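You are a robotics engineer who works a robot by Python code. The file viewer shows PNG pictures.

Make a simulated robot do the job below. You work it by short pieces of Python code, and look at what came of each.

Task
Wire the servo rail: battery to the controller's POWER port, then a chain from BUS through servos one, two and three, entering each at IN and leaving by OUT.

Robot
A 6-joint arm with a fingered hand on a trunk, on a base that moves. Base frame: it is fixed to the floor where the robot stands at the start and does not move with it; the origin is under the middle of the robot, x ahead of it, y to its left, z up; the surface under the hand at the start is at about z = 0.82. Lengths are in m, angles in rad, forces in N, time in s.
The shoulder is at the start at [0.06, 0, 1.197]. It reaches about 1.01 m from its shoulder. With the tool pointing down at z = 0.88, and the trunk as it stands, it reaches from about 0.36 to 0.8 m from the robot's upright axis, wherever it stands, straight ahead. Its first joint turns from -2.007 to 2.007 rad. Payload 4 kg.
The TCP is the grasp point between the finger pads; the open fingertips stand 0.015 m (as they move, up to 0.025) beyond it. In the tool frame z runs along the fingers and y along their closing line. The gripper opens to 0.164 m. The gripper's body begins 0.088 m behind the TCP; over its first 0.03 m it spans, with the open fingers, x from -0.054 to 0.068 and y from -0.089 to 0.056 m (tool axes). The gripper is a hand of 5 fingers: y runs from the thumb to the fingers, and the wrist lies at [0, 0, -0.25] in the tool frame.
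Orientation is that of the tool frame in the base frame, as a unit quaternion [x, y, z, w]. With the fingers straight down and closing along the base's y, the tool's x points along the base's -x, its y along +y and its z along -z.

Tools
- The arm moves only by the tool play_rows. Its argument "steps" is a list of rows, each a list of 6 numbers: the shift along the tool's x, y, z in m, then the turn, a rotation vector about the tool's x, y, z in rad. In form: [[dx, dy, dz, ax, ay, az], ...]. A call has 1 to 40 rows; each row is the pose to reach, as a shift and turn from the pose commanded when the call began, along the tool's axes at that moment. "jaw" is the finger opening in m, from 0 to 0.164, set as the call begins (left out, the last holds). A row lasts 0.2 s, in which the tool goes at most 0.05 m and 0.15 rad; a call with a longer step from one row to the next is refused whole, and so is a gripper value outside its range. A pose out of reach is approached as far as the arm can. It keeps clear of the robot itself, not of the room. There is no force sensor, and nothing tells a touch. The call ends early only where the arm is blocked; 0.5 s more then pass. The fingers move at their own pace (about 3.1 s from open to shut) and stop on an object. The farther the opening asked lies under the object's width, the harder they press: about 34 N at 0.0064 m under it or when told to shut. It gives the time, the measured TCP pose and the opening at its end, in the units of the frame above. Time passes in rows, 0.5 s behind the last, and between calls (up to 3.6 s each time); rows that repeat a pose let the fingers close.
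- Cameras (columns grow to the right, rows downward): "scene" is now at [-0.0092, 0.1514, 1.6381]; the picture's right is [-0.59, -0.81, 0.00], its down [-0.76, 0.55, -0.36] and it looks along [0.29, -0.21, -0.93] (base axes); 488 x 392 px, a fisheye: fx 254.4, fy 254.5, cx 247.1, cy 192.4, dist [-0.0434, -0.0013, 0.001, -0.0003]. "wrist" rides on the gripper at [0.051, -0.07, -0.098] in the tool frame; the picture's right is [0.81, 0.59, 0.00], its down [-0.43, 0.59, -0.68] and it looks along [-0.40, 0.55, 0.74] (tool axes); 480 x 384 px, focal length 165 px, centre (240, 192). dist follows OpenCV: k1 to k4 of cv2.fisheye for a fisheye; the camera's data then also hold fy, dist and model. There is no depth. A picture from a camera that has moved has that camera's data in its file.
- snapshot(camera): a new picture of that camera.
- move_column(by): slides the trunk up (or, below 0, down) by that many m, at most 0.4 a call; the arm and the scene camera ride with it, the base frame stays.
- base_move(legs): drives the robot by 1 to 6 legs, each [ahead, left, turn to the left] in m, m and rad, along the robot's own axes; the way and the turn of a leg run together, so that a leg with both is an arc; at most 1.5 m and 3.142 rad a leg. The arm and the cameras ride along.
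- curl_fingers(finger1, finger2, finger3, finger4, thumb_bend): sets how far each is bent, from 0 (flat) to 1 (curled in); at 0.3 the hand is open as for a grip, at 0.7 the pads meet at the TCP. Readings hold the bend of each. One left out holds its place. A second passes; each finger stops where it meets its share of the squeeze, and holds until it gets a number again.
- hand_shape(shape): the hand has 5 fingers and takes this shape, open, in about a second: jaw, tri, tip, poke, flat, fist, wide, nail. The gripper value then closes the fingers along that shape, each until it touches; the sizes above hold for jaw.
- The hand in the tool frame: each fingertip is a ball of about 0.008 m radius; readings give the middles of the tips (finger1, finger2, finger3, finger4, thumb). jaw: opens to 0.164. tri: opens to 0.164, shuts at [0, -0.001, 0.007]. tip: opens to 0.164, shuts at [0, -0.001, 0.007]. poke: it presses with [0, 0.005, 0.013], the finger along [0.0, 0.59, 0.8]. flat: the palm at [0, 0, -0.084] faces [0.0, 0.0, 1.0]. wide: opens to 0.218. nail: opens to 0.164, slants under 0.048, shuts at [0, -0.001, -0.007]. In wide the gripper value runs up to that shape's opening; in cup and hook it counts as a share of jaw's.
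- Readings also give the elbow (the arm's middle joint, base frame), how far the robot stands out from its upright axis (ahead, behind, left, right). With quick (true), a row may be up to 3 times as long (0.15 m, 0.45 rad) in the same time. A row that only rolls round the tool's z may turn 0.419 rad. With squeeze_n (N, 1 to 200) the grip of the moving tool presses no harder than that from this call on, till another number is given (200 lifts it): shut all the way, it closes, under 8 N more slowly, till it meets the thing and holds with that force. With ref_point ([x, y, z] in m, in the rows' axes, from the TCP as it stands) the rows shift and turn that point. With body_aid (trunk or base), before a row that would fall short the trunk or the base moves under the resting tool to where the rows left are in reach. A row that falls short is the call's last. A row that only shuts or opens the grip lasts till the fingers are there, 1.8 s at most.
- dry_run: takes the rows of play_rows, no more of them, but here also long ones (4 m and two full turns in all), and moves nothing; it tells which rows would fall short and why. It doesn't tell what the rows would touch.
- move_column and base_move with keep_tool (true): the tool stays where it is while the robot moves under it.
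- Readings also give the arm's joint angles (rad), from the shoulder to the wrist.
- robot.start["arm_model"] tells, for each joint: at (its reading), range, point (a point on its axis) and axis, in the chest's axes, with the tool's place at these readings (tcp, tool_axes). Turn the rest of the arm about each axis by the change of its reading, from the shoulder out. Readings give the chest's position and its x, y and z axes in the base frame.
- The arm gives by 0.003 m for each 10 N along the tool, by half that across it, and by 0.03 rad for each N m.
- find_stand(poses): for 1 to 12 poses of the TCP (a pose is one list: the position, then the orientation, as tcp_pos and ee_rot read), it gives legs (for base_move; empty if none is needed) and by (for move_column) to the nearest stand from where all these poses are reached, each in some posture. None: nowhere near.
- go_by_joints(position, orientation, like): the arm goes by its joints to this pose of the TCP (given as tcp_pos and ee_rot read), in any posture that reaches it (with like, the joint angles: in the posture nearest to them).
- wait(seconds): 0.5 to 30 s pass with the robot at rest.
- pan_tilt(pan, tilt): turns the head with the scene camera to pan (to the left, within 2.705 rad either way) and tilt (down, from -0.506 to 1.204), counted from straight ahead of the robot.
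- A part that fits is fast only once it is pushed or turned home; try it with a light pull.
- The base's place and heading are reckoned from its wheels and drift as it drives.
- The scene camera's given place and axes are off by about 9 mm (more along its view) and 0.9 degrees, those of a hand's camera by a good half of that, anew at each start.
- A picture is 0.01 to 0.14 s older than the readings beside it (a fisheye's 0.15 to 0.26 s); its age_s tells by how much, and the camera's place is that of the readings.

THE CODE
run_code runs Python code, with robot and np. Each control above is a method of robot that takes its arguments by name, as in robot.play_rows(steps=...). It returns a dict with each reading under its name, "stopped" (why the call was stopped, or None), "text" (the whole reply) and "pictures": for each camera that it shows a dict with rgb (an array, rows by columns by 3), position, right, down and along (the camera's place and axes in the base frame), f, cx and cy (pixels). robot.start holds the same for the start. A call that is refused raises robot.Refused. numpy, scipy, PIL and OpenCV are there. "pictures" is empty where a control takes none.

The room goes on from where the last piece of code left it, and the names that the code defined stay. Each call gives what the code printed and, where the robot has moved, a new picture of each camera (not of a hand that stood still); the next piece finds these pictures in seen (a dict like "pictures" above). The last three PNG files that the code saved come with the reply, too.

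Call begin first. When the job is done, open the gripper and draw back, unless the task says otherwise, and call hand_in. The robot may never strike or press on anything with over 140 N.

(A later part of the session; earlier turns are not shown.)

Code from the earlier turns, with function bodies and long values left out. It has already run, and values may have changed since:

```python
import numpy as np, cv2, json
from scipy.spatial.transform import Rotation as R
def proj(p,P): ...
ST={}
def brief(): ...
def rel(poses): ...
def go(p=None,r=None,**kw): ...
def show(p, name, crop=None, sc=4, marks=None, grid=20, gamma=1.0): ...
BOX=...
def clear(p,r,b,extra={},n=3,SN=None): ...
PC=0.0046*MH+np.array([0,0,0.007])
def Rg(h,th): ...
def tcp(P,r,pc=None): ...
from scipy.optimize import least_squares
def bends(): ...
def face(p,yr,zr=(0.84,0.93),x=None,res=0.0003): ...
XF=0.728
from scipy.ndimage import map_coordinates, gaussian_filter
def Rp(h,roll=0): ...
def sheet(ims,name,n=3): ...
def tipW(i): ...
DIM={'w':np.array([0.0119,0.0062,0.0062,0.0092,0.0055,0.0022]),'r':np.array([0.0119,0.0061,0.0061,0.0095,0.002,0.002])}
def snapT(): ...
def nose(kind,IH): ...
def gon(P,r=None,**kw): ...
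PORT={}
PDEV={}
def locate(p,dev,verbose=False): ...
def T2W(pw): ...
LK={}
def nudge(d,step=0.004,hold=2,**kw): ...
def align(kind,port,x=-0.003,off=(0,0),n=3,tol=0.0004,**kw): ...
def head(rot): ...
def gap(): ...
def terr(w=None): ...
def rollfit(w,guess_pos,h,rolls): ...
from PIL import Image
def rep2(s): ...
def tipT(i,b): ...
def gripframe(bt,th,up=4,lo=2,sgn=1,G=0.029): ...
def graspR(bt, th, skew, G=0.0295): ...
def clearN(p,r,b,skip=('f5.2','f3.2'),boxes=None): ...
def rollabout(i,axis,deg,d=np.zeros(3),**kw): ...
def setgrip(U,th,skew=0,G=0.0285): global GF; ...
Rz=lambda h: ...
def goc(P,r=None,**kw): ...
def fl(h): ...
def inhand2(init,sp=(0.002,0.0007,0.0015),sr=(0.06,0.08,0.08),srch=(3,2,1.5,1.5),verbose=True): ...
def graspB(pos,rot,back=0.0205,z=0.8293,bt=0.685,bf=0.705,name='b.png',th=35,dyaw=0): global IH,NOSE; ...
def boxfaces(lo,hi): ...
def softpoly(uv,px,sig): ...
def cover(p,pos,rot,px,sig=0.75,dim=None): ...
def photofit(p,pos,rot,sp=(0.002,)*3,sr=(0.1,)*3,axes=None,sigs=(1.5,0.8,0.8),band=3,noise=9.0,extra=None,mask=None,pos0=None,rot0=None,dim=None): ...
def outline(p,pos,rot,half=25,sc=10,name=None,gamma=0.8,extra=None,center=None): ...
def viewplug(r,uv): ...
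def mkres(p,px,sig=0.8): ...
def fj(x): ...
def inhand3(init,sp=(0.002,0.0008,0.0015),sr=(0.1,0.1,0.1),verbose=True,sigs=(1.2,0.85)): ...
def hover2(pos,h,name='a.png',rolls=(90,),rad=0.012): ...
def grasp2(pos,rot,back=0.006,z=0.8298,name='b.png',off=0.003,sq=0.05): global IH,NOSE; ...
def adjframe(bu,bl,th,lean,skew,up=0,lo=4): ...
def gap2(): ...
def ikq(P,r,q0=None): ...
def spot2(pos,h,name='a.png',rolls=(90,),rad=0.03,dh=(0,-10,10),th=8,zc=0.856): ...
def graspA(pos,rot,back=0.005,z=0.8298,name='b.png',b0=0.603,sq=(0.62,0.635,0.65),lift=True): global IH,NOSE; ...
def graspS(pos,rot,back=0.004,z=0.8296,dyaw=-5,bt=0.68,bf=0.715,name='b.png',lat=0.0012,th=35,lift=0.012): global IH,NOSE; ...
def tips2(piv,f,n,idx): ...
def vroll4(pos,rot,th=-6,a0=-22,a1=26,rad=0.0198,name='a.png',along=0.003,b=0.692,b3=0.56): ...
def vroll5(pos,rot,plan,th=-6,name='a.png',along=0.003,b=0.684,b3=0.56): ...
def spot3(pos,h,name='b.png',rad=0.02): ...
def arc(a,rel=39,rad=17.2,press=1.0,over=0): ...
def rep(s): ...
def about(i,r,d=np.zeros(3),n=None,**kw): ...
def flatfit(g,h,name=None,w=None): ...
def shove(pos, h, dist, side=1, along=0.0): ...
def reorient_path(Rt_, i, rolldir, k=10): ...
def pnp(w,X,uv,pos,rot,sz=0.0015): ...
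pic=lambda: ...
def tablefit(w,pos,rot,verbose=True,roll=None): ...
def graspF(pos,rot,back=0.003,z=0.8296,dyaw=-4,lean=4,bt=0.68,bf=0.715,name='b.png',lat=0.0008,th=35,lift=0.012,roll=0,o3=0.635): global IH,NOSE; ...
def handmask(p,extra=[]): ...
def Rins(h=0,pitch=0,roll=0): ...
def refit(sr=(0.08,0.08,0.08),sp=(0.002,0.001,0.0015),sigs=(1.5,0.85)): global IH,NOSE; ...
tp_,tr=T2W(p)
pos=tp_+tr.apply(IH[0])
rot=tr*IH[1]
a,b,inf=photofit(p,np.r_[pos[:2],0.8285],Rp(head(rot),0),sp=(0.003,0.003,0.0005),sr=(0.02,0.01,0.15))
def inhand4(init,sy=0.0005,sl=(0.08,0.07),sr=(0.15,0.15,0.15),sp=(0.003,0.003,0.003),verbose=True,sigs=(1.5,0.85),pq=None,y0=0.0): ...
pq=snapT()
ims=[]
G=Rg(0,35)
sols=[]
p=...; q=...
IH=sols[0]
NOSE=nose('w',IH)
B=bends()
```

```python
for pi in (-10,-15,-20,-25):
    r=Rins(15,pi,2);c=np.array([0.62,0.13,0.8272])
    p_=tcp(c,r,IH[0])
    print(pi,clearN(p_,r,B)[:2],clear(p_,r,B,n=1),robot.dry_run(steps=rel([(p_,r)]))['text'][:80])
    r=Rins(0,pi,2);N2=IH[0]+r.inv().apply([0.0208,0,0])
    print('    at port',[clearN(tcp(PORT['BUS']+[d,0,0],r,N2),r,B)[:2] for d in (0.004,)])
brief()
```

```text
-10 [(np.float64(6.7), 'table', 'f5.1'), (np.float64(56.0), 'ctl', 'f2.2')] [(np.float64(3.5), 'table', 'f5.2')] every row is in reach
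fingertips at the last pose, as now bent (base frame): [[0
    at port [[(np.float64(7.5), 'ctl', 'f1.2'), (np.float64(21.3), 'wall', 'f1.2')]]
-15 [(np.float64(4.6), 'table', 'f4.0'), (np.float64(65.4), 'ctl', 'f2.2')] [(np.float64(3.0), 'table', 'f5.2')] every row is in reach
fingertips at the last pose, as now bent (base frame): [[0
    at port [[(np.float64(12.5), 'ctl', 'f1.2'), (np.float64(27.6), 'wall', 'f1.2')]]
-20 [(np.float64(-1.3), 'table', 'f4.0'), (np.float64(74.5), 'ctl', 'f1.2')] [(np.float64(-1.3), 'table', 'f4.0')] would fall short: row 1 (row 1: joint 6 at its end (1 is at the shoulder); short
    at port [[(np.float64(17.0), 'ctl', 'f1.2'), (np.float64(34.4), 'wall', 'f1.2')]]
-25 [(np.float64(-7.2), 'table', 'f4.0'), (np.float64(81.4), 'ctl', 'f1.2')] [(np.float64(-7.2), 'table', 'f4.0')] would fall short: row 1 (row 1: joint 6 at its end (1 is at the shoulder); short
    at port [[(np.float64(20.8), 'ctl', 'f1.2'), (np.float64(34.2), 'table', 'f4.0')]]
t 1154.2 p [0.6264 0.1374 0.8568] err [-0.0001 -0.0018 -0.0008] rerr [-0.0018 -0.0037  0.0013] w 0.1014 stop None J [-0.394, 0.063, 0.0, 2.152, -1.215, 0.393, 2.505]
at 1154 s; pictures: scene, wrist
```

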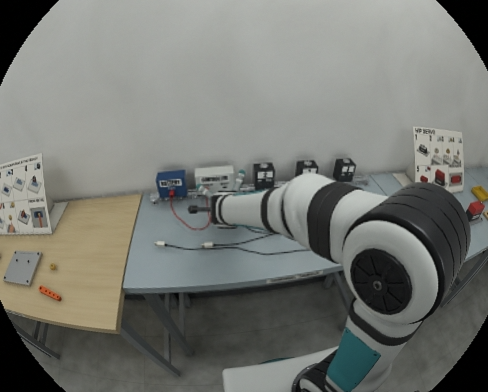

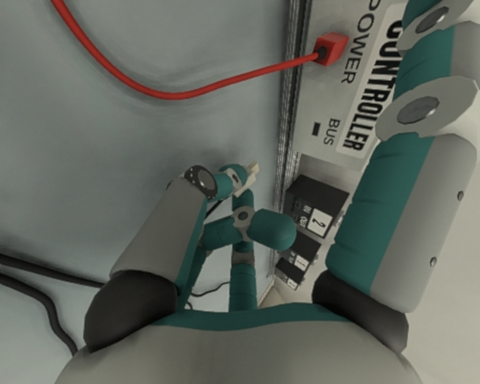

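```python
r=Rins(15,-13,2);c=np.array([0.620,0.129,0.8272]);IH0=IH
go(tcp(c+[0,0,0.012],r,IH[0]),r,step=0.006,astep=0.05,hold=3,quiet=True,margin=0)
e=terr();print(e*1000);f,l=fl(15);ims=[]
IH,p,q=inhand4(IH);ims.append(outline(q,*IH,22,7))
for dz,dx in [(0.003,0),(0.001,0.001),(-0.0005,0.003),(-0.002,0.006),(-0.003,0.009)]:
    go(tcp(c+[0,0,dz]+dx*f-e,r,IH0[0]),r,step=0.002,hold=2,quiet=True,margin=-3)
    IH,p,q=inhand4(IH);ims.append(outline(q,*IH,22,7));tp_,tr=T2W(p)
    print('   tips z',tipW(2)[2].round(4),tipW(4)[2].round(4),'plug',tp_+tr.apply(IH[0]),(tr*IH[1]).as_euler('xyz',degrees=True).round(1),ST['r']['bend'])
sheet(ims,'a.png',3)
```

```text
[-2.3473 -1.0337 -0.1718]
in hand: tips in plug [-6.2  0.7  6.6] line [ 3.8 -2.6] rpy [17.   2.1  5.9] nose [28.6 -1.9 -8.5] rms 10.7 cost 236.6 sd [0.7 0.5 0.8] gap 25.6
in hand: tips in plug [-6.2  0.7  6.7] line [ 3.6 -1.2] rpy [15.6  2.6  5.9] nose [28.5 -2.  -8.8] rms 10.5 cost 233.7 sd [0.7 0.5 0.8] gap 25.6
   tips z 0.8341 0.8338 plug [0.6201 0.1267 0.8293] [ -0.4 -12.2  12.5] [0.01, 0.02, 0.62, 1.0, 0.71]
in hand: tips in plug [-6.4  0.7  6.5] line [ 2.8 -1.5] rpy [15.9  4.7  5.6] nose [28.5 -2.2 -9.6] rms 9.8 cost 216.2 sd [0.7 0.5 0.9] gap 25.6
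   tips z 0.8323 0.832 plug [0.6215 0.1282 0.8266] [  0.2 -10.4  11.6] [0.01, 0.02, 0.62, 1.0, 0.71]
in hand: tips in plug [-5.3  0.3  3.1] line [11.   0.6] rpy [15.6  7.9 15. ] nose [26.5  1.2 -7.6] rms 9.6 cost 206.7 sd [0.6 0.4 0.7] gap 25.6
   tips z 0.8311 0.8309 plug [0.6215 0.1292 0.8292] [-2.2 -4.7 19.8] [0.01, 0.02, 0.62, 1.0, 0.71]
in hand: tips in plug [-5.9  0.1  5.6] line [0.3 1.8] rpy [14.  12.7 11.4] nose [ 26.5  -0.6 -11.3] rms 9.5 cost 187.1 sd [0.7 0.4 0.7] gap 23.5
   tips z 0.8307 0.8303 plug [0.6244 0.1283 0.8269] [-3.1 -1.  14.9] [0.01, 0.02, 0.62, 1.0, 0.71]
in hand: tips in plug [-5.2  0.   3.8] line [2.4 3.9] rpy [12.5 13.9 14. ] nose [ 25.8  -0.1 -10. ] rms 8.9 cost 176.1 sd [0.7 0.3 0.7] gap 23.5
   tips z 0.8293 0.8288 plug [0.6264 0.1302 0.8251] [-5.1  0.9 17. ] [0.01, 0.02, 0.62, 1.0, 0.71]
at 1161 s; pictures: scene, wrist, a.png
```

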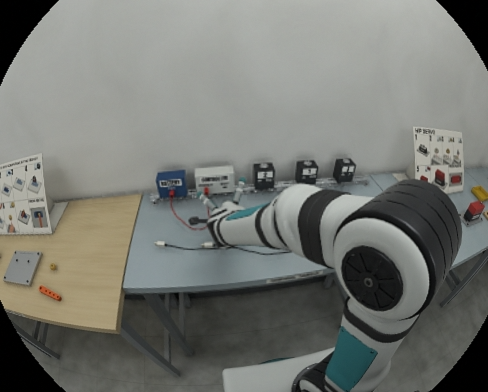

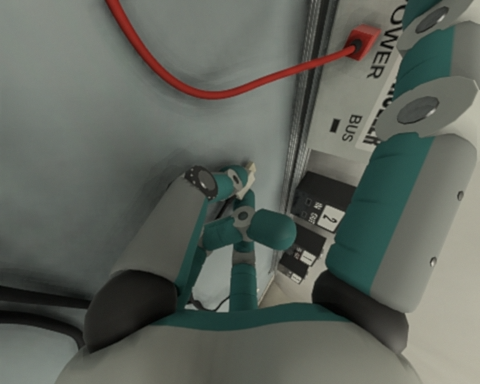

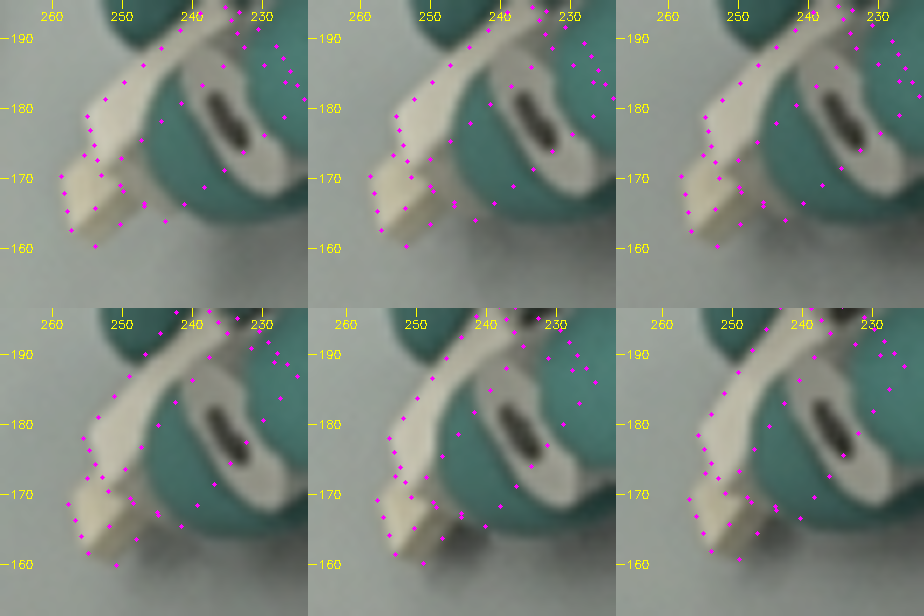

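```python
p,q=snapT();tp_,tr=T2W(p);pos=tp_+tr.apply(IH[0]);rot=tr*IH[1];t=q['tips'];mid=(t[2]+t[4])/2;G=Rg(0,35);ims=[]
print(tp_-ST['p'])
for zz in (0.8272,0.826):
    a,b,inf=photofit(p,np.r_[pos[:2],zz],Rp(head(rot),0),sp=(0.003,0.003,0.0003),sr=(0.02,0.01,0.15))
    ih=(tr.inv().apply(a-tp_),tr.inv()*b)
    print(zz,a,b.as_euler('xyz',degrees=True).round(1),round(inf['rms'],1),round(inf['cost'],1),'tips in plug',ih[1].inv().apply(mid-ih[0])*1000,(G*ih[1]).as_euler('xyz',degrees=True),G.apply(nose('w',ih)-PC)*1000)
    ims.append(outline(p,a,b,22,7))
IHT=ih
nudge([0,0,0.004],margin=-5,step=0.002);IH,p,q=inhand4(IH);ims.append(outline(q,*IH,22,7))
nudge([0,0,0.016],margin=-5);IH,p,q=inhand4(IH);ims.append(outline(q,*IH,22,7));print(ST['r']['bend'],gap())
sheet(ims,'a.png',4)
```

```text
[-0.0008  0.0004 -0.    ]
0.8272 [0.6248 0.1319 0.8266] [-3.9  1.5 19.2] 10.6 240.3 tips in plug [-4.1762 -1.6907  2.1373] [14.2239 13.8192 16.2991] [24.7072  2.0117 -7.6692]
0.826 [0.6259 0.1306 0.8257] [-3.9  1.  19.7] 10.6 234.8 tips in plug [-4.8262 -0.173   3.1751] [14.3683 13.2251 16.6239] [25.3814  1.0927 -8.9107]
in hand: tips in plug [-5.9  0.1  5.5] line [-0.9  1.4] rpy [15.1 10.7  8.1] nose [ 26.9  -1.9 -10.5] rms 8.7 cost 174.7 sd [0.7 0.4 0.8] gap 23.7
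in hand: tips in plug [-6.2  0.6  6.1] line [-0.9  0.3] rpy [16.1  9.9  7.9] nose [ 27.3  -2.2 -10.9] rms 9.8 cost 199.1 sd [0.8 0.4 0.8] gap 23.7
[0.01, 0.02, 0.62, 1.0, 0.71] 23.7
at 1163 s; pictures: scene, wrist, a.png
```

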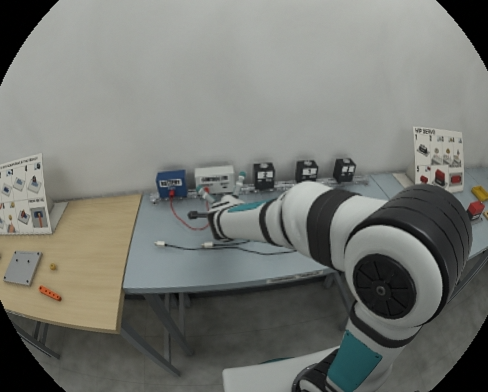

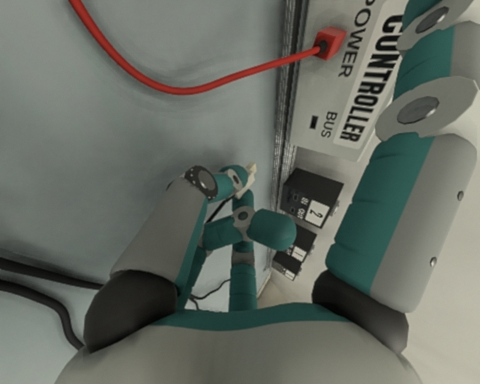

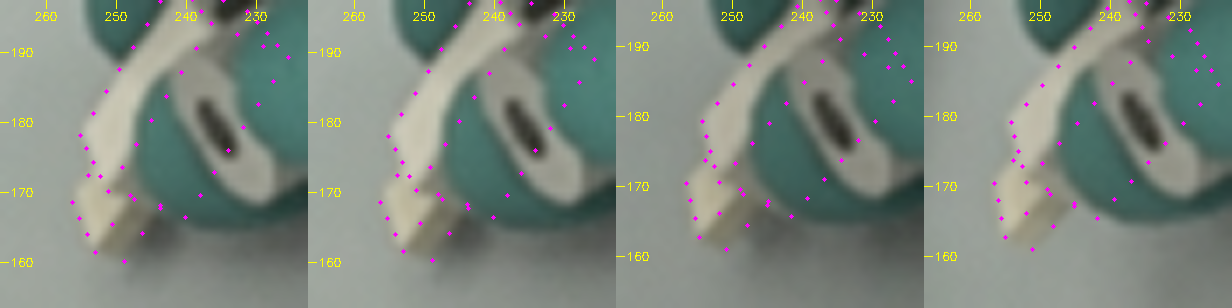

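```python
def look(kind,port,name=None,verbose=True,refit=True,half=30,gamma=0.8,**kw):
    global IH,NOSE
    if refit: IH,p,q=inhand4(IH,**{'sr':(0.03,0.05,0.04),'sp':(0.002,0.002,0.002),**kw});NOSE=nose(kind,IH)
    else: p,q=snapT()
    pw=locate(p,PDEV[port],verbose);tp_,tr=T2W(pw);N=tp_+tr.apply(NOSE);e=N-PORT[port]
    o=pw['position'];Nf=o+(N-o)*(XF-o[0])/(N[0]-o[0])
    print('  nose-port mm',(e*1000).round(2),'ray@face',((Nf-PORT[port])[1:]*1000).round(1),'rpy',(tr*IH[1]).as_euler('xyz',degrees=True).round(1),'| tool vs cmd',((tp_-ST['cp'])*1000).round(1),'tips',(q['tips'][[2,4]].ravel()*1000).round(1))
    P=PORT[port];ex=[P+[0,a*0.0066,b*0.0027] for a in(-1,0,1) for b in(-1,1)]
    im=outline(q,*IH,half,int(300/half),name,extra=proj(pw,np.array(ex)),gamma=gamma,center=(250,168))
    LK.update(e=e,pw=pw,q=q,im=im,tr=tr,tp=tp_);return e
NOSE=nose('w',IH);r=Rins(0,-1,0)
print([clearN(tcp(PORT['BUS']+[d,0,0],r,NOSE),r,bends())[:2] for d in (-0.012,0.004)])
gon([0.68,0.14,0.872],r,step=0.008,astep=0.05,quiet=True)
gon(PORT['BUS']+[-0.012,0,0.001],r,step=0.006,hold=3,quiet=True,margin=2)
look('w','BUS','a.png');brief()
```

```text
[[(np.float64(6.8), 'ctl', 'f1.2'), (np.float64(40.0), 'wall', 'f1.2')], [(np.float64(6.8), 'ctl', 'f1.2'), (np.float64(24.0), 'wall', 'f1.2')]]
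in hand: tips in plug [-5.6  0.1  5.4] line [-0.5  0.8] rpy [15.7  9.7  8.3] nose [26.8 -1.9 -9.9] rms 9.7 cost 190.8 sd [0.7 0.4 0.8] gap 23.7
loc [0.92, 0.86, 0.96, 0.97, 0.97, 0.99, 0.0, 0.99] shift [ 0.5909 -0.5586  0.5207] res 1.4
  nose-port mm [-14.82  -0.59   1.15] ray@face [-25.  -13.8] rpy [-0.7 -1.3  0.6] | tool vs cmd [-2.3 -1.3 -0.7] tips [-9.4 16.  11.9 -0.6 -4.9  5.1]
t 1167.1 p [0.6837 0.1554 0.8814] err [-0.0022  0.0002  0.0002] rerr [-0.0037 -0.0033  0.0037] w 0.1018 stop None J [-0.463, 0.258, 0.0, 1.848, -1.098, 0.684, 2.519]
at 1167 s; pictures: scene, wrist, a.png
```

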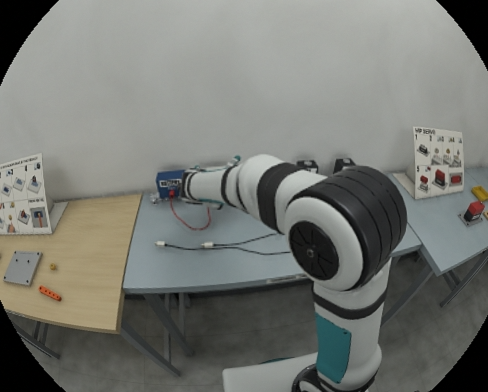

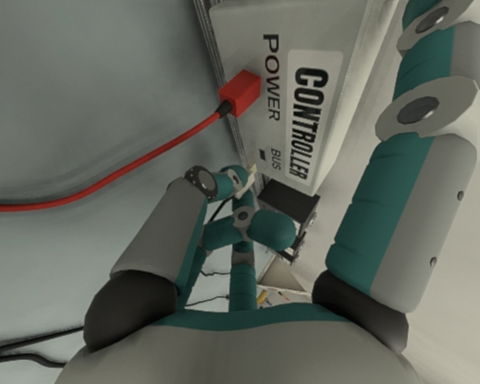

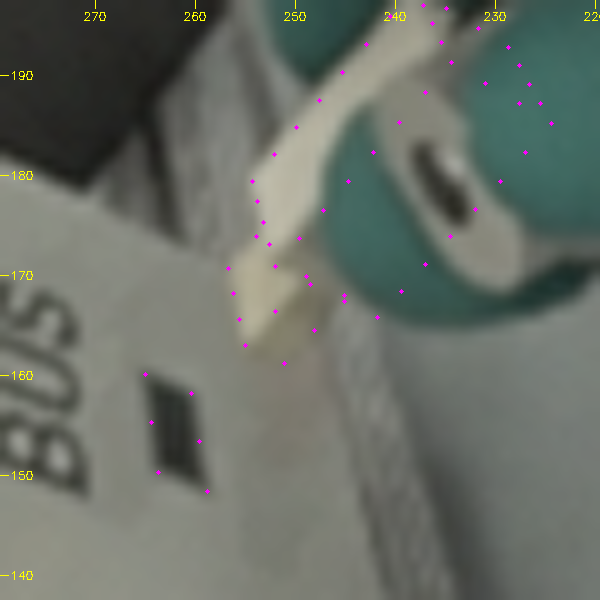

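```python
ims=[]
nudge([0.008,0.0005,-0.001]);look('w','BUS',verbose=False);ims.append(LK['im'])
align('w','BUS',x=-0.0025,off=(0.0005,0.0005));ims.append(LK['im'])
sheet(ims,'a.png',2)
```

```text
in hand: tips in plug [-5.5 -0.2  4.9] line [-0.4  0.9] rpy [15.7 10.3  8.5] nose [26.6 -1.6 -9.6] rms 8.8 cost 166.2 sd [0.7 0.5 0.9] gap 23.7
  nose-port mm [-6.21  0.14  0.03] ray@face [-10.1  -6.2] rpy [-0.7 -0.7  0.7] | tool vs cmd [-1.4 -1.4 -1. ] tips [-9.4 16.  11.9 -0.6 -4.9  5.1]
in hand: tips in plug [-5.3 -0.4  4.8] line [-0.4  0.6] rpy [15.9 10.2  8.5] nose [26.5 -1.5 -9.4] rms 9.6 cost 179.2 sd [0.6 0.4 0.8] gap 23.7
  nose-port mm [-3.62  0.9   1.16] ray@face [-5.1 -2.5] rpy [-0.5 -0.7  0.7] | tool vs cmd [-2.4 -1.2 -0.5] tips [-9.4 16.  11.9 -0.6 -4.9  5.1]
in hand: tips in plug [-5.5 -0.1  5.1] line [-1.  -0.3] rpy [16.7 10.5  8. ] nose [26.6 -1.8 -9.9] rms 8.8 cost 161.8 sd [0.7 0.4 0.9] gap 23.7
  nose-port mm [-1.88  0.32  0.46] ray@face [-2.8 -1.4] rpy [ 0.4 -0.5  0.2] | tool vs cmd [-2.  -0.9 -0.2] tips [-9.4 16.  11.9 -0.6 -4.9  5.1]
at 1170 s; pictures: scene, wrist, a.png
```

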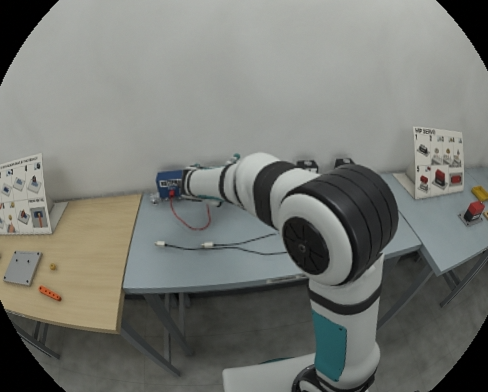

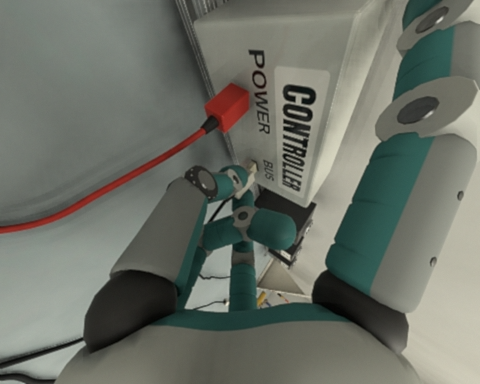

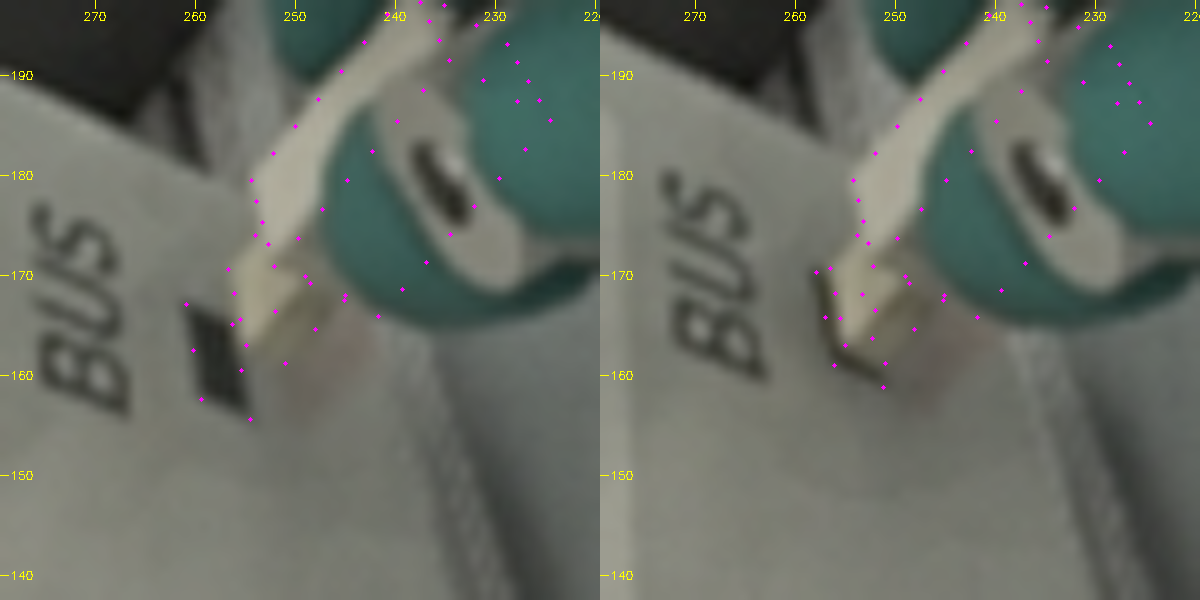

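```python
ims=[]
for d in ([0.0012,-0.0005,-0.0008],[0.0012,0,0],[0.0012,0,0],[0.0012,0,0]):
    nudge(d);look('w','BUS',verbose=False,half=20);ims.append(LK['im'])
sheet(ims,'a.png',2)
```

```text
in hand: tips in plug [-5.6  0.1  5.2] line [-1.5 -0.3] rpy [16.7 11.3  7.7] nose [ 26.6  -2.1 -10.4] rms 8.3 cost 151.5 sd [0.7 0.4 0.9] gap 23.7
  nose-port mm [-0.44 -1.45 -0.43] ray@face [-2.2 -0.9] rpy [ 0.5  0.  -0.4] | tool vs cmd [-1.8 -1.7  0.1] tips [-9.4 16.  11.9 -0.6 -4.9  5.1]
in hand: tips in plug [-5.6  0.1  5.4] line [-1.6 -0.7] rpy [17.  10.2  7.2] nose [ 26.7  -2.2 -10.1] rms 9.5 cost 186.4 sd [0.7 0.4 0.9] gap 23.7
  nose-port mm [ 0.13 -1.59 -0.36] ray@face [-1.4 -0.2] rpy [ 0.8 -1.1 -0.5] | tool vs cmd [-2.5 -1.8 -0.1] tips [-9.4 16.  11.9 -0.6 -4.9  5.1]
in hand: tips in plug [-5.9 -0.1  4.7] line [0.5 0.9] rpy [17.6 10.4  5.7] nose [ 26.5  -2.9 -10. ] rms 9.4 cost 179.3 sd [0.7 0.4 0.9] gap 24.1
  nose-port mm [ 0.65 -1.44 -0.35] ray@face [-0.4  0.3] rpy [ 1.7 -1.2 -2. ] | tool vs cmd [-2.8 -1.1 -0.3] tips [-11.2  15.7  11.6  -0.6  -4.9   5.1]
in hand: tips in plug [-5.4  0.1  5.1] line [1.7 1.5] rpy [17.  10.3  5.4] nose [ 26.2  -3.2 -10.2] rms 10.3 cost 217.2 sd [0.8 0.5 0.9] gap 24.0
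  nose-port mm [ 1.04 -1.74 -0.54] ray@face [0.  0.5] rpy [ 1.2 -1.4 -2.3] | tool vs cmd [-3.3 -1.  -0.3] tips [-11.2  15.7  11.6  -0.2  -4.7   5.5]
at 1173 s; pictures: scene, wrist, a.png
```

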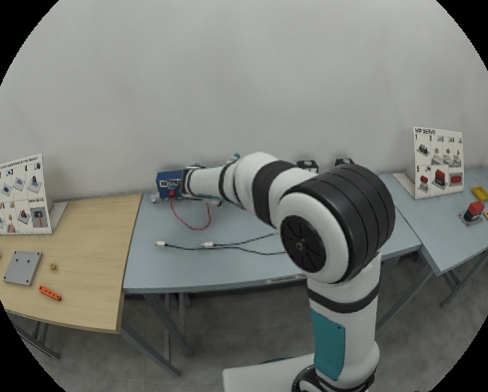

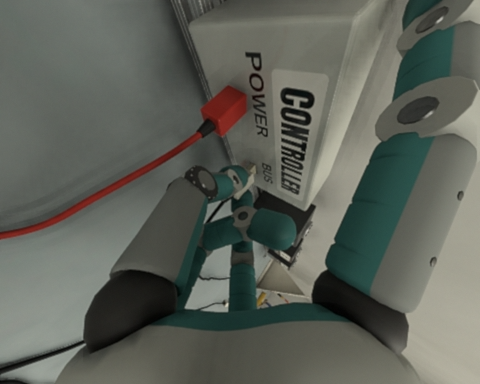

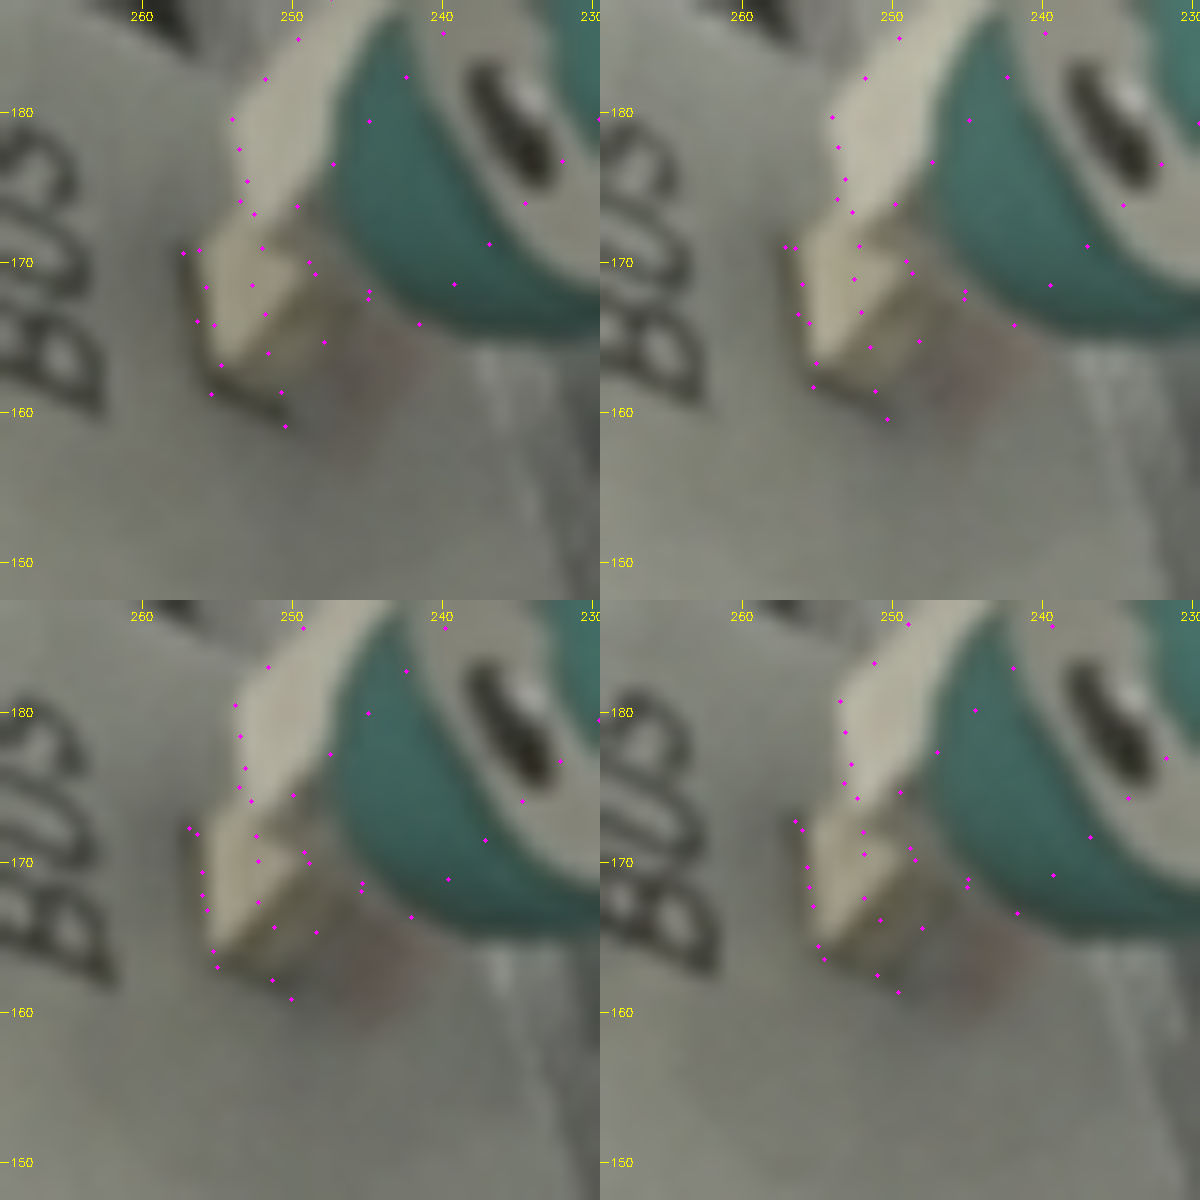

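```python
ims=[LK['im']]
for d in ([0.0012,-0.0003,0],[0.0012,0,0],[0.0012,0,0]):
    nudge(d);look('w','BUS',verbose=False,half=20);ims.append(LK['im'])
    if (IH[1].inv().apply((LK['q']['tips'][2]+LK['q']['tips'][4])/2-IH[0]))[0]>-0.002: break
sheet(ims,'a.png',2)
```

```text
in hand: tips in plug [-4.2  0.   3.3] line [6.2 2.9] rpy [16.6 10.  10.2] nose [25.1 -1.8 -8.2] rms 9.9 cost 197.6 sd [0.7 0.4 0.8] gap 24.0
  nose-port mm [0.13 0.47 0.33] ray@face [0.7 0.5] rpy [-0.1 -0.3  2.3] | tool vs cmd [-4.2 -0.5 -0.7] tips [-11.2  15.7  11.6  -0.2  -4.7   5.5]
in hand: tips in plug [-3.9  0.1  4.7] line [-0.4  2.2] rpy [16.4 10.3  4.5] nose [25.1 -3.5 -9.6] rms 8.5 cost 147.5 sd [0.8 0.4 0.9] gap 23.1
  nose-port mm [ 0.95 -1.23 -0.17] ray@face [0.4 0.8] rpy [ 0.7 -1.6 -3.2] | tool vs cmd [-4.5 -0.2 -0.3] tips [-10.5  15.   11.8  -0.2  -4.7   5.5]
in hand: tips in plug [-2.9  0.2  3.9] line [2.8 6.4] rpy [15.4 10.8  4.6] nose [23.5 -3.8 -9.4] rms 9.1 cost 154.0 sd [0.8 0.4 0.8] gap 23.2
  nose-port mm [ 0.87 -1.27 -0.36] ray@face [0.3 0.6] rpy [-0.3 -1.1 -3.2] | tool vs cmd [-4.2 -0.1 -0.4] tips [-12.2  14.2  11.7  -0.2  -4.7   5.5]
at 1175 s; pictures: scene, wrist, a.png
```

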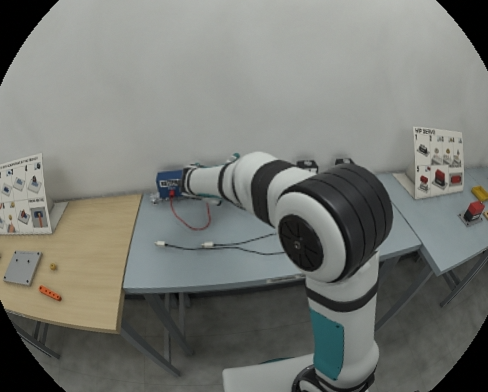

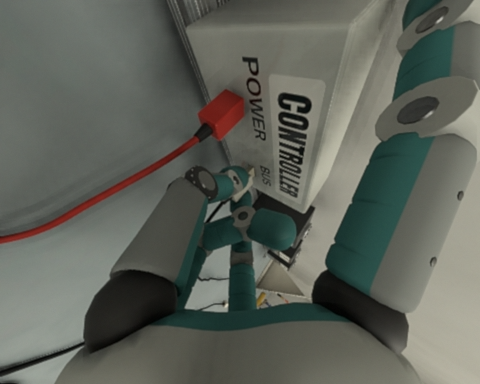

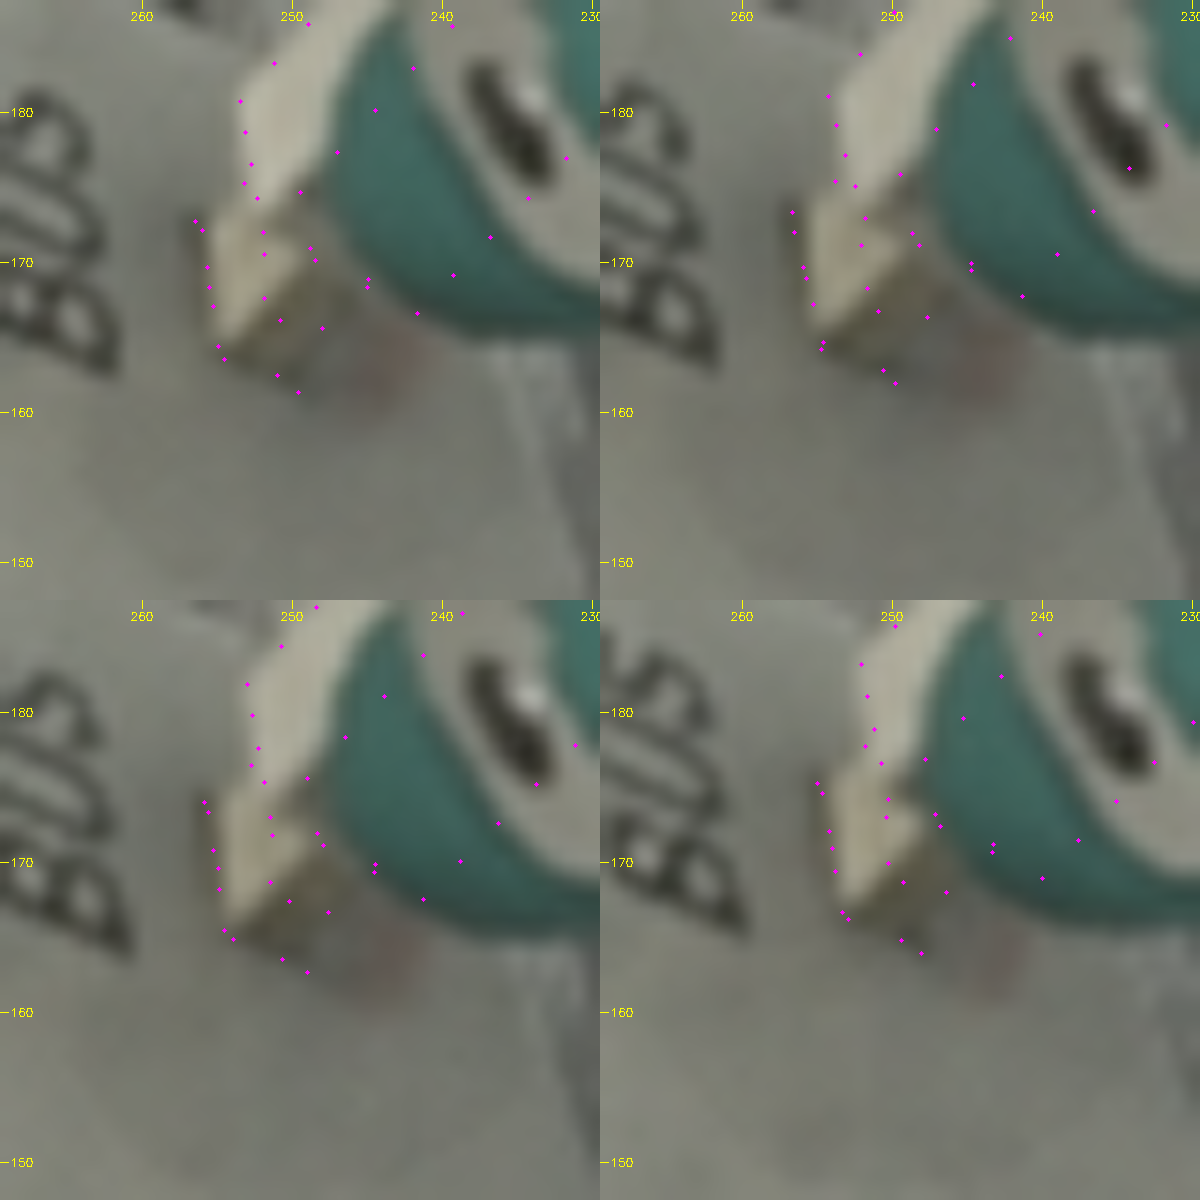

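```python
STUCK=dict(LK);ims=[]
for d in ([-0.0015,0,0],[-0.0015,0,0],[-0.0012,0,0],[-0.0012,0,0]):
    nudge(d);look('w','BUS',verbose=False,half=20);ims.append(LK['im'])
sheet(ims,'a.png',2)
Image.fromarray(np.hstack([face(w_,(PORT['BUS'][1]-0.02,PORT['BUS'][1]+0.02),(0.855,0.885),res=0.00007) for w_ in (STUCK['pw'],LK['pw'])])).save('b.png')
```

```text
in hand: tips in plug [-3.2  0.2  3.8] line [2.1 6.6] rpy [15.2 11.   3.9] nose [23.8 -4.1 -9.5] rms 10.7 cost 195.5 sd [0.9 0.4 0.9] gap 23.2
  nose-port mm [ 0.75 -1.38 -0.43] ray@face [-0.1  0.4] rpy [-0.4 -1.1 -4. ] | tool vs cmd [-3.1  0.1 -0.5] tips [-12.2  14.2  11.7  -0.2  -4.7   5.5]
in hand: tips in plug [-3.5 -0.1  3.6] line [3.4 4.8] rpy [17.1 10.4  5.1] nose [24.1 -3.2 -8.9] rms 8.8 cost 146.7 sd [0.8 0.4 0.9] gap 23.2
  nose-port mm [ 0.49 -1.02 -0.06] ray@face [-0.2  0.4] rpy [ 1.3 -1.4 -2.5] | tool vs cmd [-2.2 -0.5 -0.6] tips [-12.2  14.2  11.7  -0.2  -4.7   5.5]
in hand: tips in plug [-4.  -0.1  3.5] line [2.2 4.6] rpy [17.2 11.3  4.1] nose [24.6 -3.6 -9.4] rms 8.4 cost 140.6 sd [0.8 0.4 0.9] gap 23.2
  nose-port mm [ 0.71 -1.48 -0.33] ray@face [-0.3  0.4] rpy [ 1.6 -0.9 -3.7] | tool vs cmd [-1.3 -0.5 -0.6] tips [-12.2  14.2  11.7  -0.2  -4.7   5.5]
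in hand: tips in plug [-4.  -0.   3.5] line [2.6 4.4] rpy [17.4 10.7  4.3] nose [24.6 -3.6 -9.1] rms 8.0 cost 127.7 sd [0.7 0.4 0.9] gap 23.2
  nose-port mm [-0.97 -1.7   0.44] ray@face [-3.4 -0.6] rpy [ 1.8 -1.3 -3.4] | tool vs cmd [-1.7 -0.8 -0.1] tips [-12.2  14.2  11.7  -0.2  -4.7   5.5]
at 1178 s; pictures: scene, wrist, a.png, b.png
```

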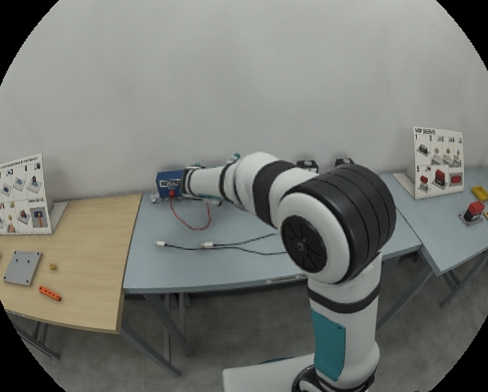

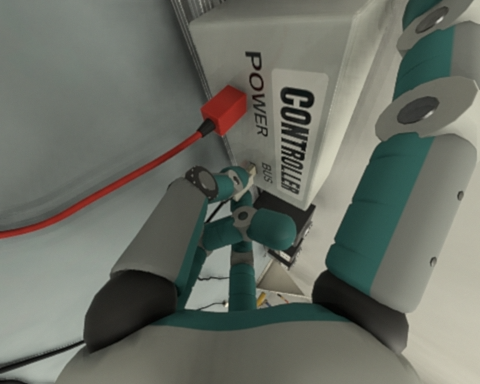

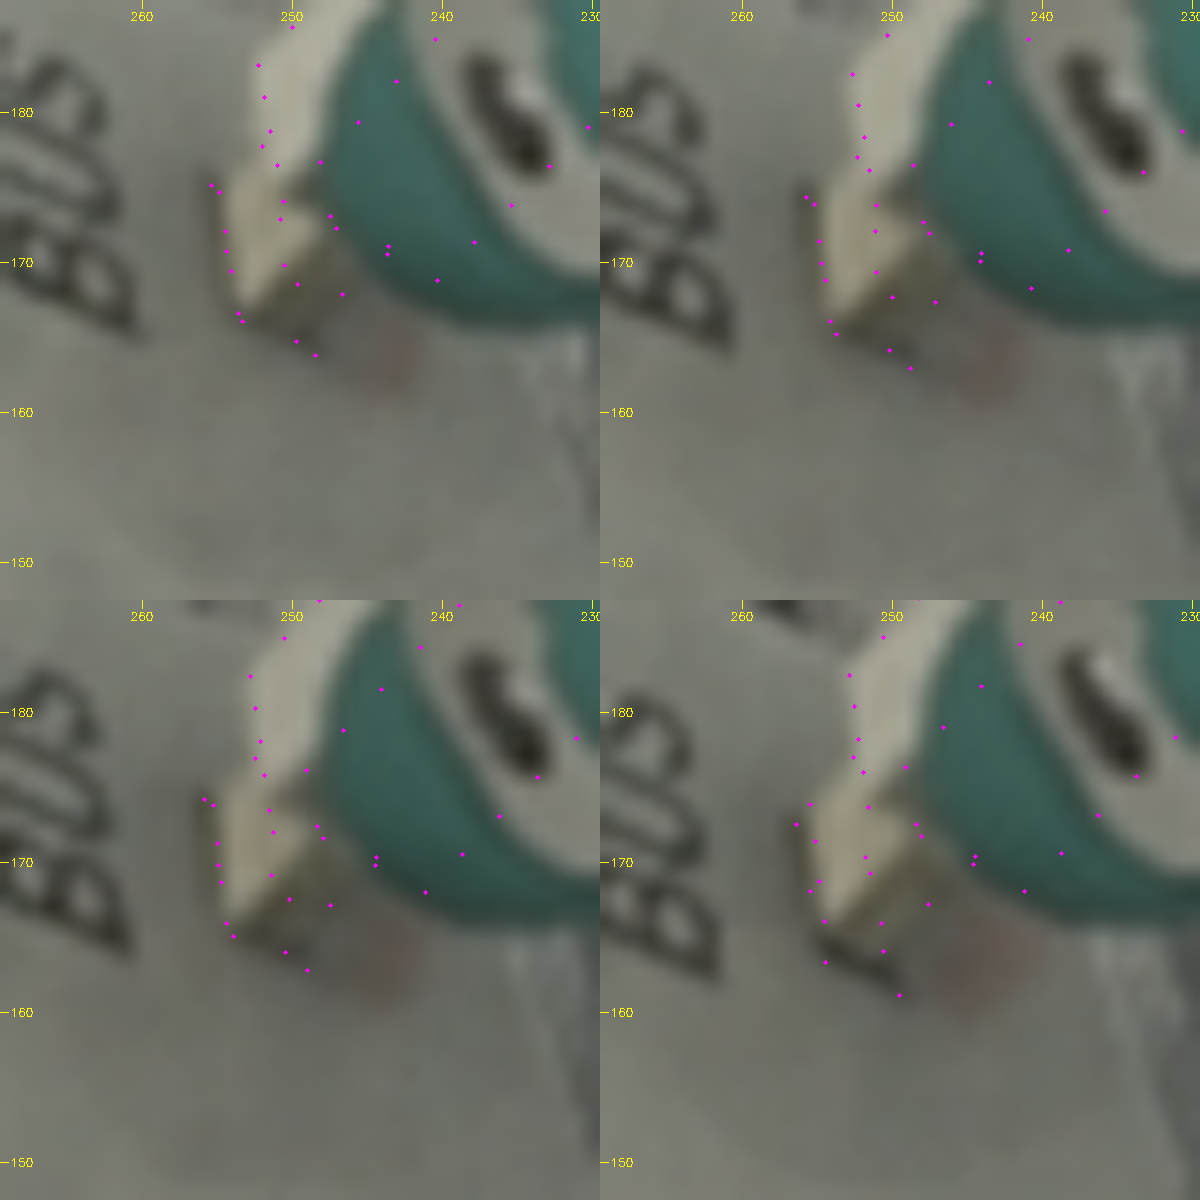

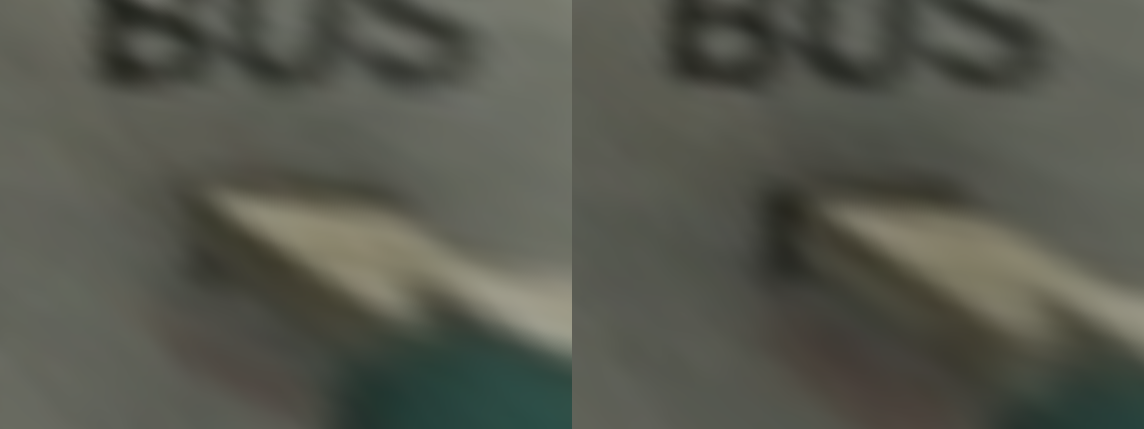

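```python
NEAR=dict(LK)
nudge([-0.008,0,0]);look('w','BUS',verbose=False,half=20);FAR=dict(LK)
SLOT=dict(hw=0.0066,hh=0.0027,psf=0.65,sh=0.0,gam=1.0)
def slotpoly(pw,P,hw,hh): return proj(pw,np.array([P+[0,a*hw,b*hh] for a,b in((-1,-1),(1,-1),(1,1),(-1,1))]))
def hires(u0,v0,nu,nv,k=3):
    U,V_=np.meshgrid(u0+(np.arange(nu*k)-(k-1)/2)/k,v0+(np.arange(nv*k)-(k-1)/2)/k);return U,V_
def down(A,psf,sh,k=3):
    B=gaussian_filter(A,(psf*k,psf*k)+(0,)*(A.ndim-2),mode='nearest')
    if sh: B=B+sh*(B-gaussian_filter(B,(1.2*k,1.2*k)+(0,)*(A.ndim-2),mode='nearest'))
    return B[k//2::k,k//2::k]
def slotcal(pw,port,gam=1.0,sharp=False):
    P=PORT[port];c=proj(pw,P).astype(int);u0,v0,nu,nv=c[0]-10,c[1]-12,21,25;U,V_=hires(u0,v0,nu,nv);px=np.stack([U.ravel(),V_.ravel()],1)
    roi=cv2.dilate((softpoly(slotpoly(pw,P,.0066,.0027),px,0.2).reshape(U.shape)[1::3,1::3]>0.5).astype(np.uint8),np.ones((7,7),np.uint8))>0
    Y=(pw['rgb'][v0:v0+nv,u0:u0+nu].astype(float)@[.3,.59,.11]);q=np.stack([(U-c[0])/10,(V_-c[1])/10],-1)[1::3,1::3][roi]
    def res(x):
        S=down(softpoly(slotpoly(pw,P+[0,x[0]*1e-3,x[1]*1e-3],x[2]*1e-3,x[3]*1e-3),px,0.17).reshape(U.shape),x[4],x[5] if sharp else 0)[roi][:,None]
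        D=np.hstack([S,1-S,(1-S)*q]);y=Y[roi]**gam;co=np.linalg.lstsq(D,y,rcond=None)[0];return np.r_[np.abs(D@co)**(1/gam)-Y[roi],0.01*x[5]]
    so=least_squares(res,[0,0,6.6,2.7,0.65,0.0]);print(gam,sharp,so.x.round(2),so.fun.std().round(2));return so.x
for g in (1.0,2.2):
    for s in (False,True): slotcal(FAR['pw'],'BUS',g,s)
Image.fromarray(FAR['im']).save('a.png')
```

```text
in hand: tips in plug [-3.8 -0.2  3.7] line [3.4 4.2] rpy [16.9  9.9  5.6] nose [24.6 -3.  -8.8] rms 8.7 cost 147.1 sd [0.8 0.4 0.8] gap 23.4
  nose-port mm [-9.6  -1.54 -0.22] ray@face [-18.  -10.1] rpy [ 1.  -1.9 -1.9] | tool vs cmd [-2.4 -1.3 -1. ] tips [-11.9  14.6  11.7  -0.2  -4.7   5.5]
1.0 False [-0.22  0.01  6.74  2.83  0.61  0.  ] 2.48
1.0 True [-0.22  0.    6.74  2.86  0.71  0.37] 2.4
2.2 False [-0.25  0.    7.05  3.09  0.59  0.  ] 2.39
2.2 True [-0.25  0.    7.04  3.1   0.65  0.2 ] 2.36
at 1179 s; pictures: scene, wrist, a.png
```

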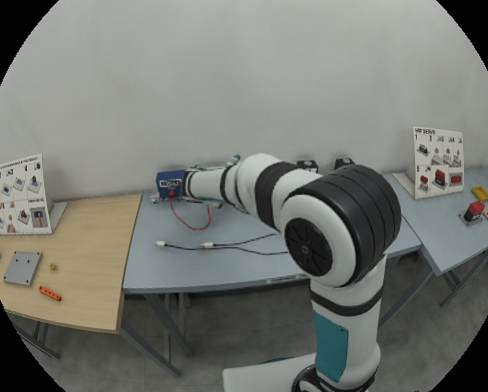

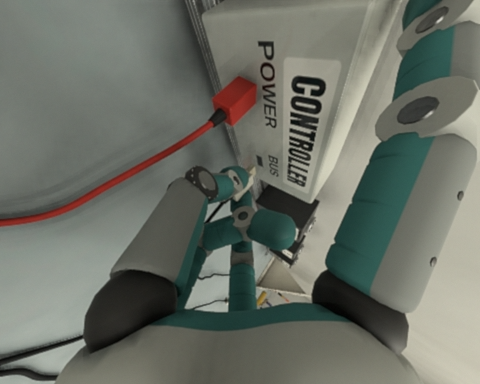

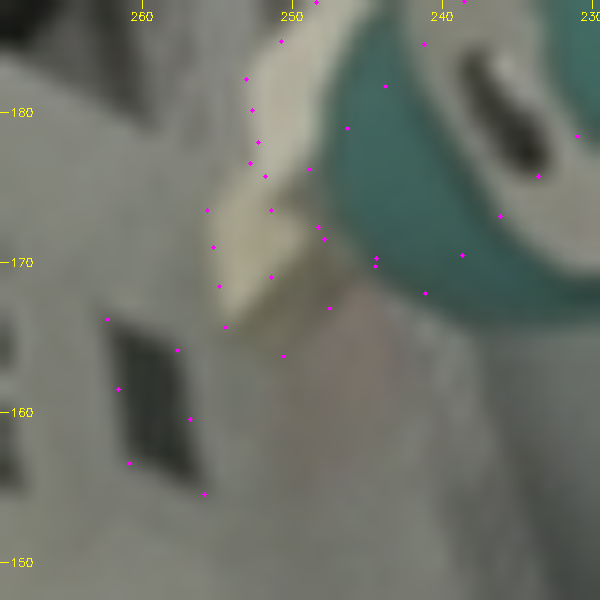

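```python
def slotfit(pw,port,pos,rot,dim=None,hw=0.00674,hh=0.00283,psf=0.62,gam=1.0,contact=False,sp=0.002,sr=(0.05,0.05,0.05),extra=None,freedim=False,noise=5.0,dslot=(0,0),tag=''):
    dim=np.array(DIM['w'] if dim is None else dim);P=PORT[port]+[0,*dslot];N0=pos+rot.apply([dim[0]+dim[3],0,0]);c=proj(pw,pos+rot.apply([0.009,0,0])).astype(int)
    u0,v0,nu,nv=c[0]-15,c[1]-22,32,44;U,V_=hires(u0,v0,nu,nv);px=np.stack([U.ravel(),V_.ravel()],1);sh=U.shape
    M=handmask(pw)[v0:v0+nv,u0:u0+nu];S=softpoly(slotpoly(pw,P,hw,hh),px,0.17)
    sil=(np.maximum(cover(pw,pos,rot,px,0.17,dim).sum(1),S*(abs(N0[0]-XF)<0.005))>0.5).reshape(sh)[1::3,1::3]
    roi=(cv2.dilate(sil.astype(np.uint8),cv2.getStructuringElement(cv2.MORPH_ELLIPSE,(5,5)))>0)&~M
    Y=(pw['rgb'][v0:v0+nv,u0:u0+nu].astype(float)@[.3,.59,.11]);q=np.stack([(U-c[0])/10,(V_-c[1])/10],-1)[1::3,1::3][roi]
    a=proj(pw,N0)-proj(pw,pos);a/=np.linalg.norm(a);qa=(q@a)[:,None]
    def un(x):
        r=rot*R.from_rotvec(x[3:6]);d=dim.copy()
        if freedim: d[3:6]+=x[6:9]
        return N0+x[:3],r,d
    def model(x):
        N,r,d=un(x);p_=N-r.apply([d[0]+d[3],0,0]);d=d.copy();d[3]-=max(0,N[0]-XF-0.0003) if not contact else 0
        C=cover(pw,p_,r,px,0.17,d);bg=np.clip(1-C.sum(1),0,1);k=np.where(C.sum(0)>3)[0]
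        A=down(np.c_[C[:,k],bg*S,bg*(1-S)].reshape(*sh,-1),psf,0)[roi];b=A[:,-1:]
        D=np.hstack([A,b*q,b*q**2,b*q[:,:1]*q[:,1:],A[:,:-2]*(qa-(A[:,:-2]*qa).sum(0)/(A[:,:-2].sum(0)+1e-6))]);y=(Y[roi]/100)**gam
        lam=np.r_[[0.003]*(len(k)),0.5,0.003,[0.02]*5,[0.3]*len(k)];pr=np.zeros(D.shape[1]);pr[:len(k)+2]=y.mean();pr[len(k)]=0.42**gam
        co=np.linalg.solve(D.T@D+np.diag(lam),D.T@y+lam*pr);return 100*np.abs(D@co)**(1/gam)
    def f(x):
        e=(model(x)-Y[roi])/noise;e=np.sign(e)*np.sqrt(2*np.log1p(e*e/2));N,r,d=un(x)
        return np.r_[e,x[:3]/sp,x[3:6]/sr,x[6:]/0.0007,[(N[0]-XF)/0.00005] if contact else [],extra(N-r.apply([d[0]+d[3],0,0]),r) if extra else []]
    n=9 if freedim else 6;so=least_squares(f,np.zeros(n),x_scale=np.r_[[0.001]*3,[0.05]*3,[0.001]*3][:n],max_nfev=20)
    N,r,d=un(so.x);o=pw['position'];Nf=o+(N-o)*(XF-o[0])/(N[0]-o[0]);m=model(so.x)
    print(tag,'nose',((N-P)*1000).round(2),'ray@face',((Nf-P)[1:]*1000).round(2),'rpy',r.as_euler('xyz',degrees=True).round(1),'dim',(d[3:]*1000).round(2),'rms',(m-Y[roi]).std().round(1),'cost',round(so.cost,1))
    Z=Y.copy();Z[roi]=m;im=np.hstack([Y[::-1,::-1],Z[::-1,::-1],(128+4*(Y-Z))[::-1,::-1]]);LK['dbg']=cv2.resize(np.clip(im,0,255).astype(np.uint8),None,fx=6,fy=6,interpolation=cv2.INTER_NEAREST)
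    return N-r.apply([d[0]+d[3],0,0]),r
import time;t0=time.time();ims=[]
for gam,hw,hh in((1.0,.00674,.00283),(2.2,.00705,.00309)):
  for fd in (False,True):
    slotfit(STUCK['pw'],'BUS',PORT['BUS']-Rp(-2).apply([0.0208,0,0]),Rp(-2),gam=gam,hw=hw,hh=hh,contact=True,freedim=fd,tag=(gam,fd));ims.append(LK['dbg'])
sheet(ims,'a.png',2);print(time.time()-t0)
```

```text
(1.0, False) nose [-0.02  0.39  0.25] ray@face [0.36 0.23] rpy [ 2.1 -0.2 -2.5] dim [8.8 5.5 2.2] rms 9.7 cost 219.2
(1.0, True) nose [-0.01 -0.37  0.93] ray@face [-0.38  0.92] rpy [ 3.  -3.5 -1.2] dim [7.6  6.28 1.45] rms 8.1 cost 165.6
(2.2, False) nose [-0.04 -0.15  0.05] ray@face [-0.22  0.  ] rpy [ 2.1  0.1 -3.6] dim [8.8 5.5 2.2] rms 10.5 cost 241.0
(2.2, True) nose [ 0.01 -0.95  0.88] ray@face [-0.94  0.89] rpy [ 2.5 -3.7 -3.6] dim [7.62 5.85 1.21] rms 8.2 cost 164.2
23.848893642425537
at 1179 s; pictures: a.png
```

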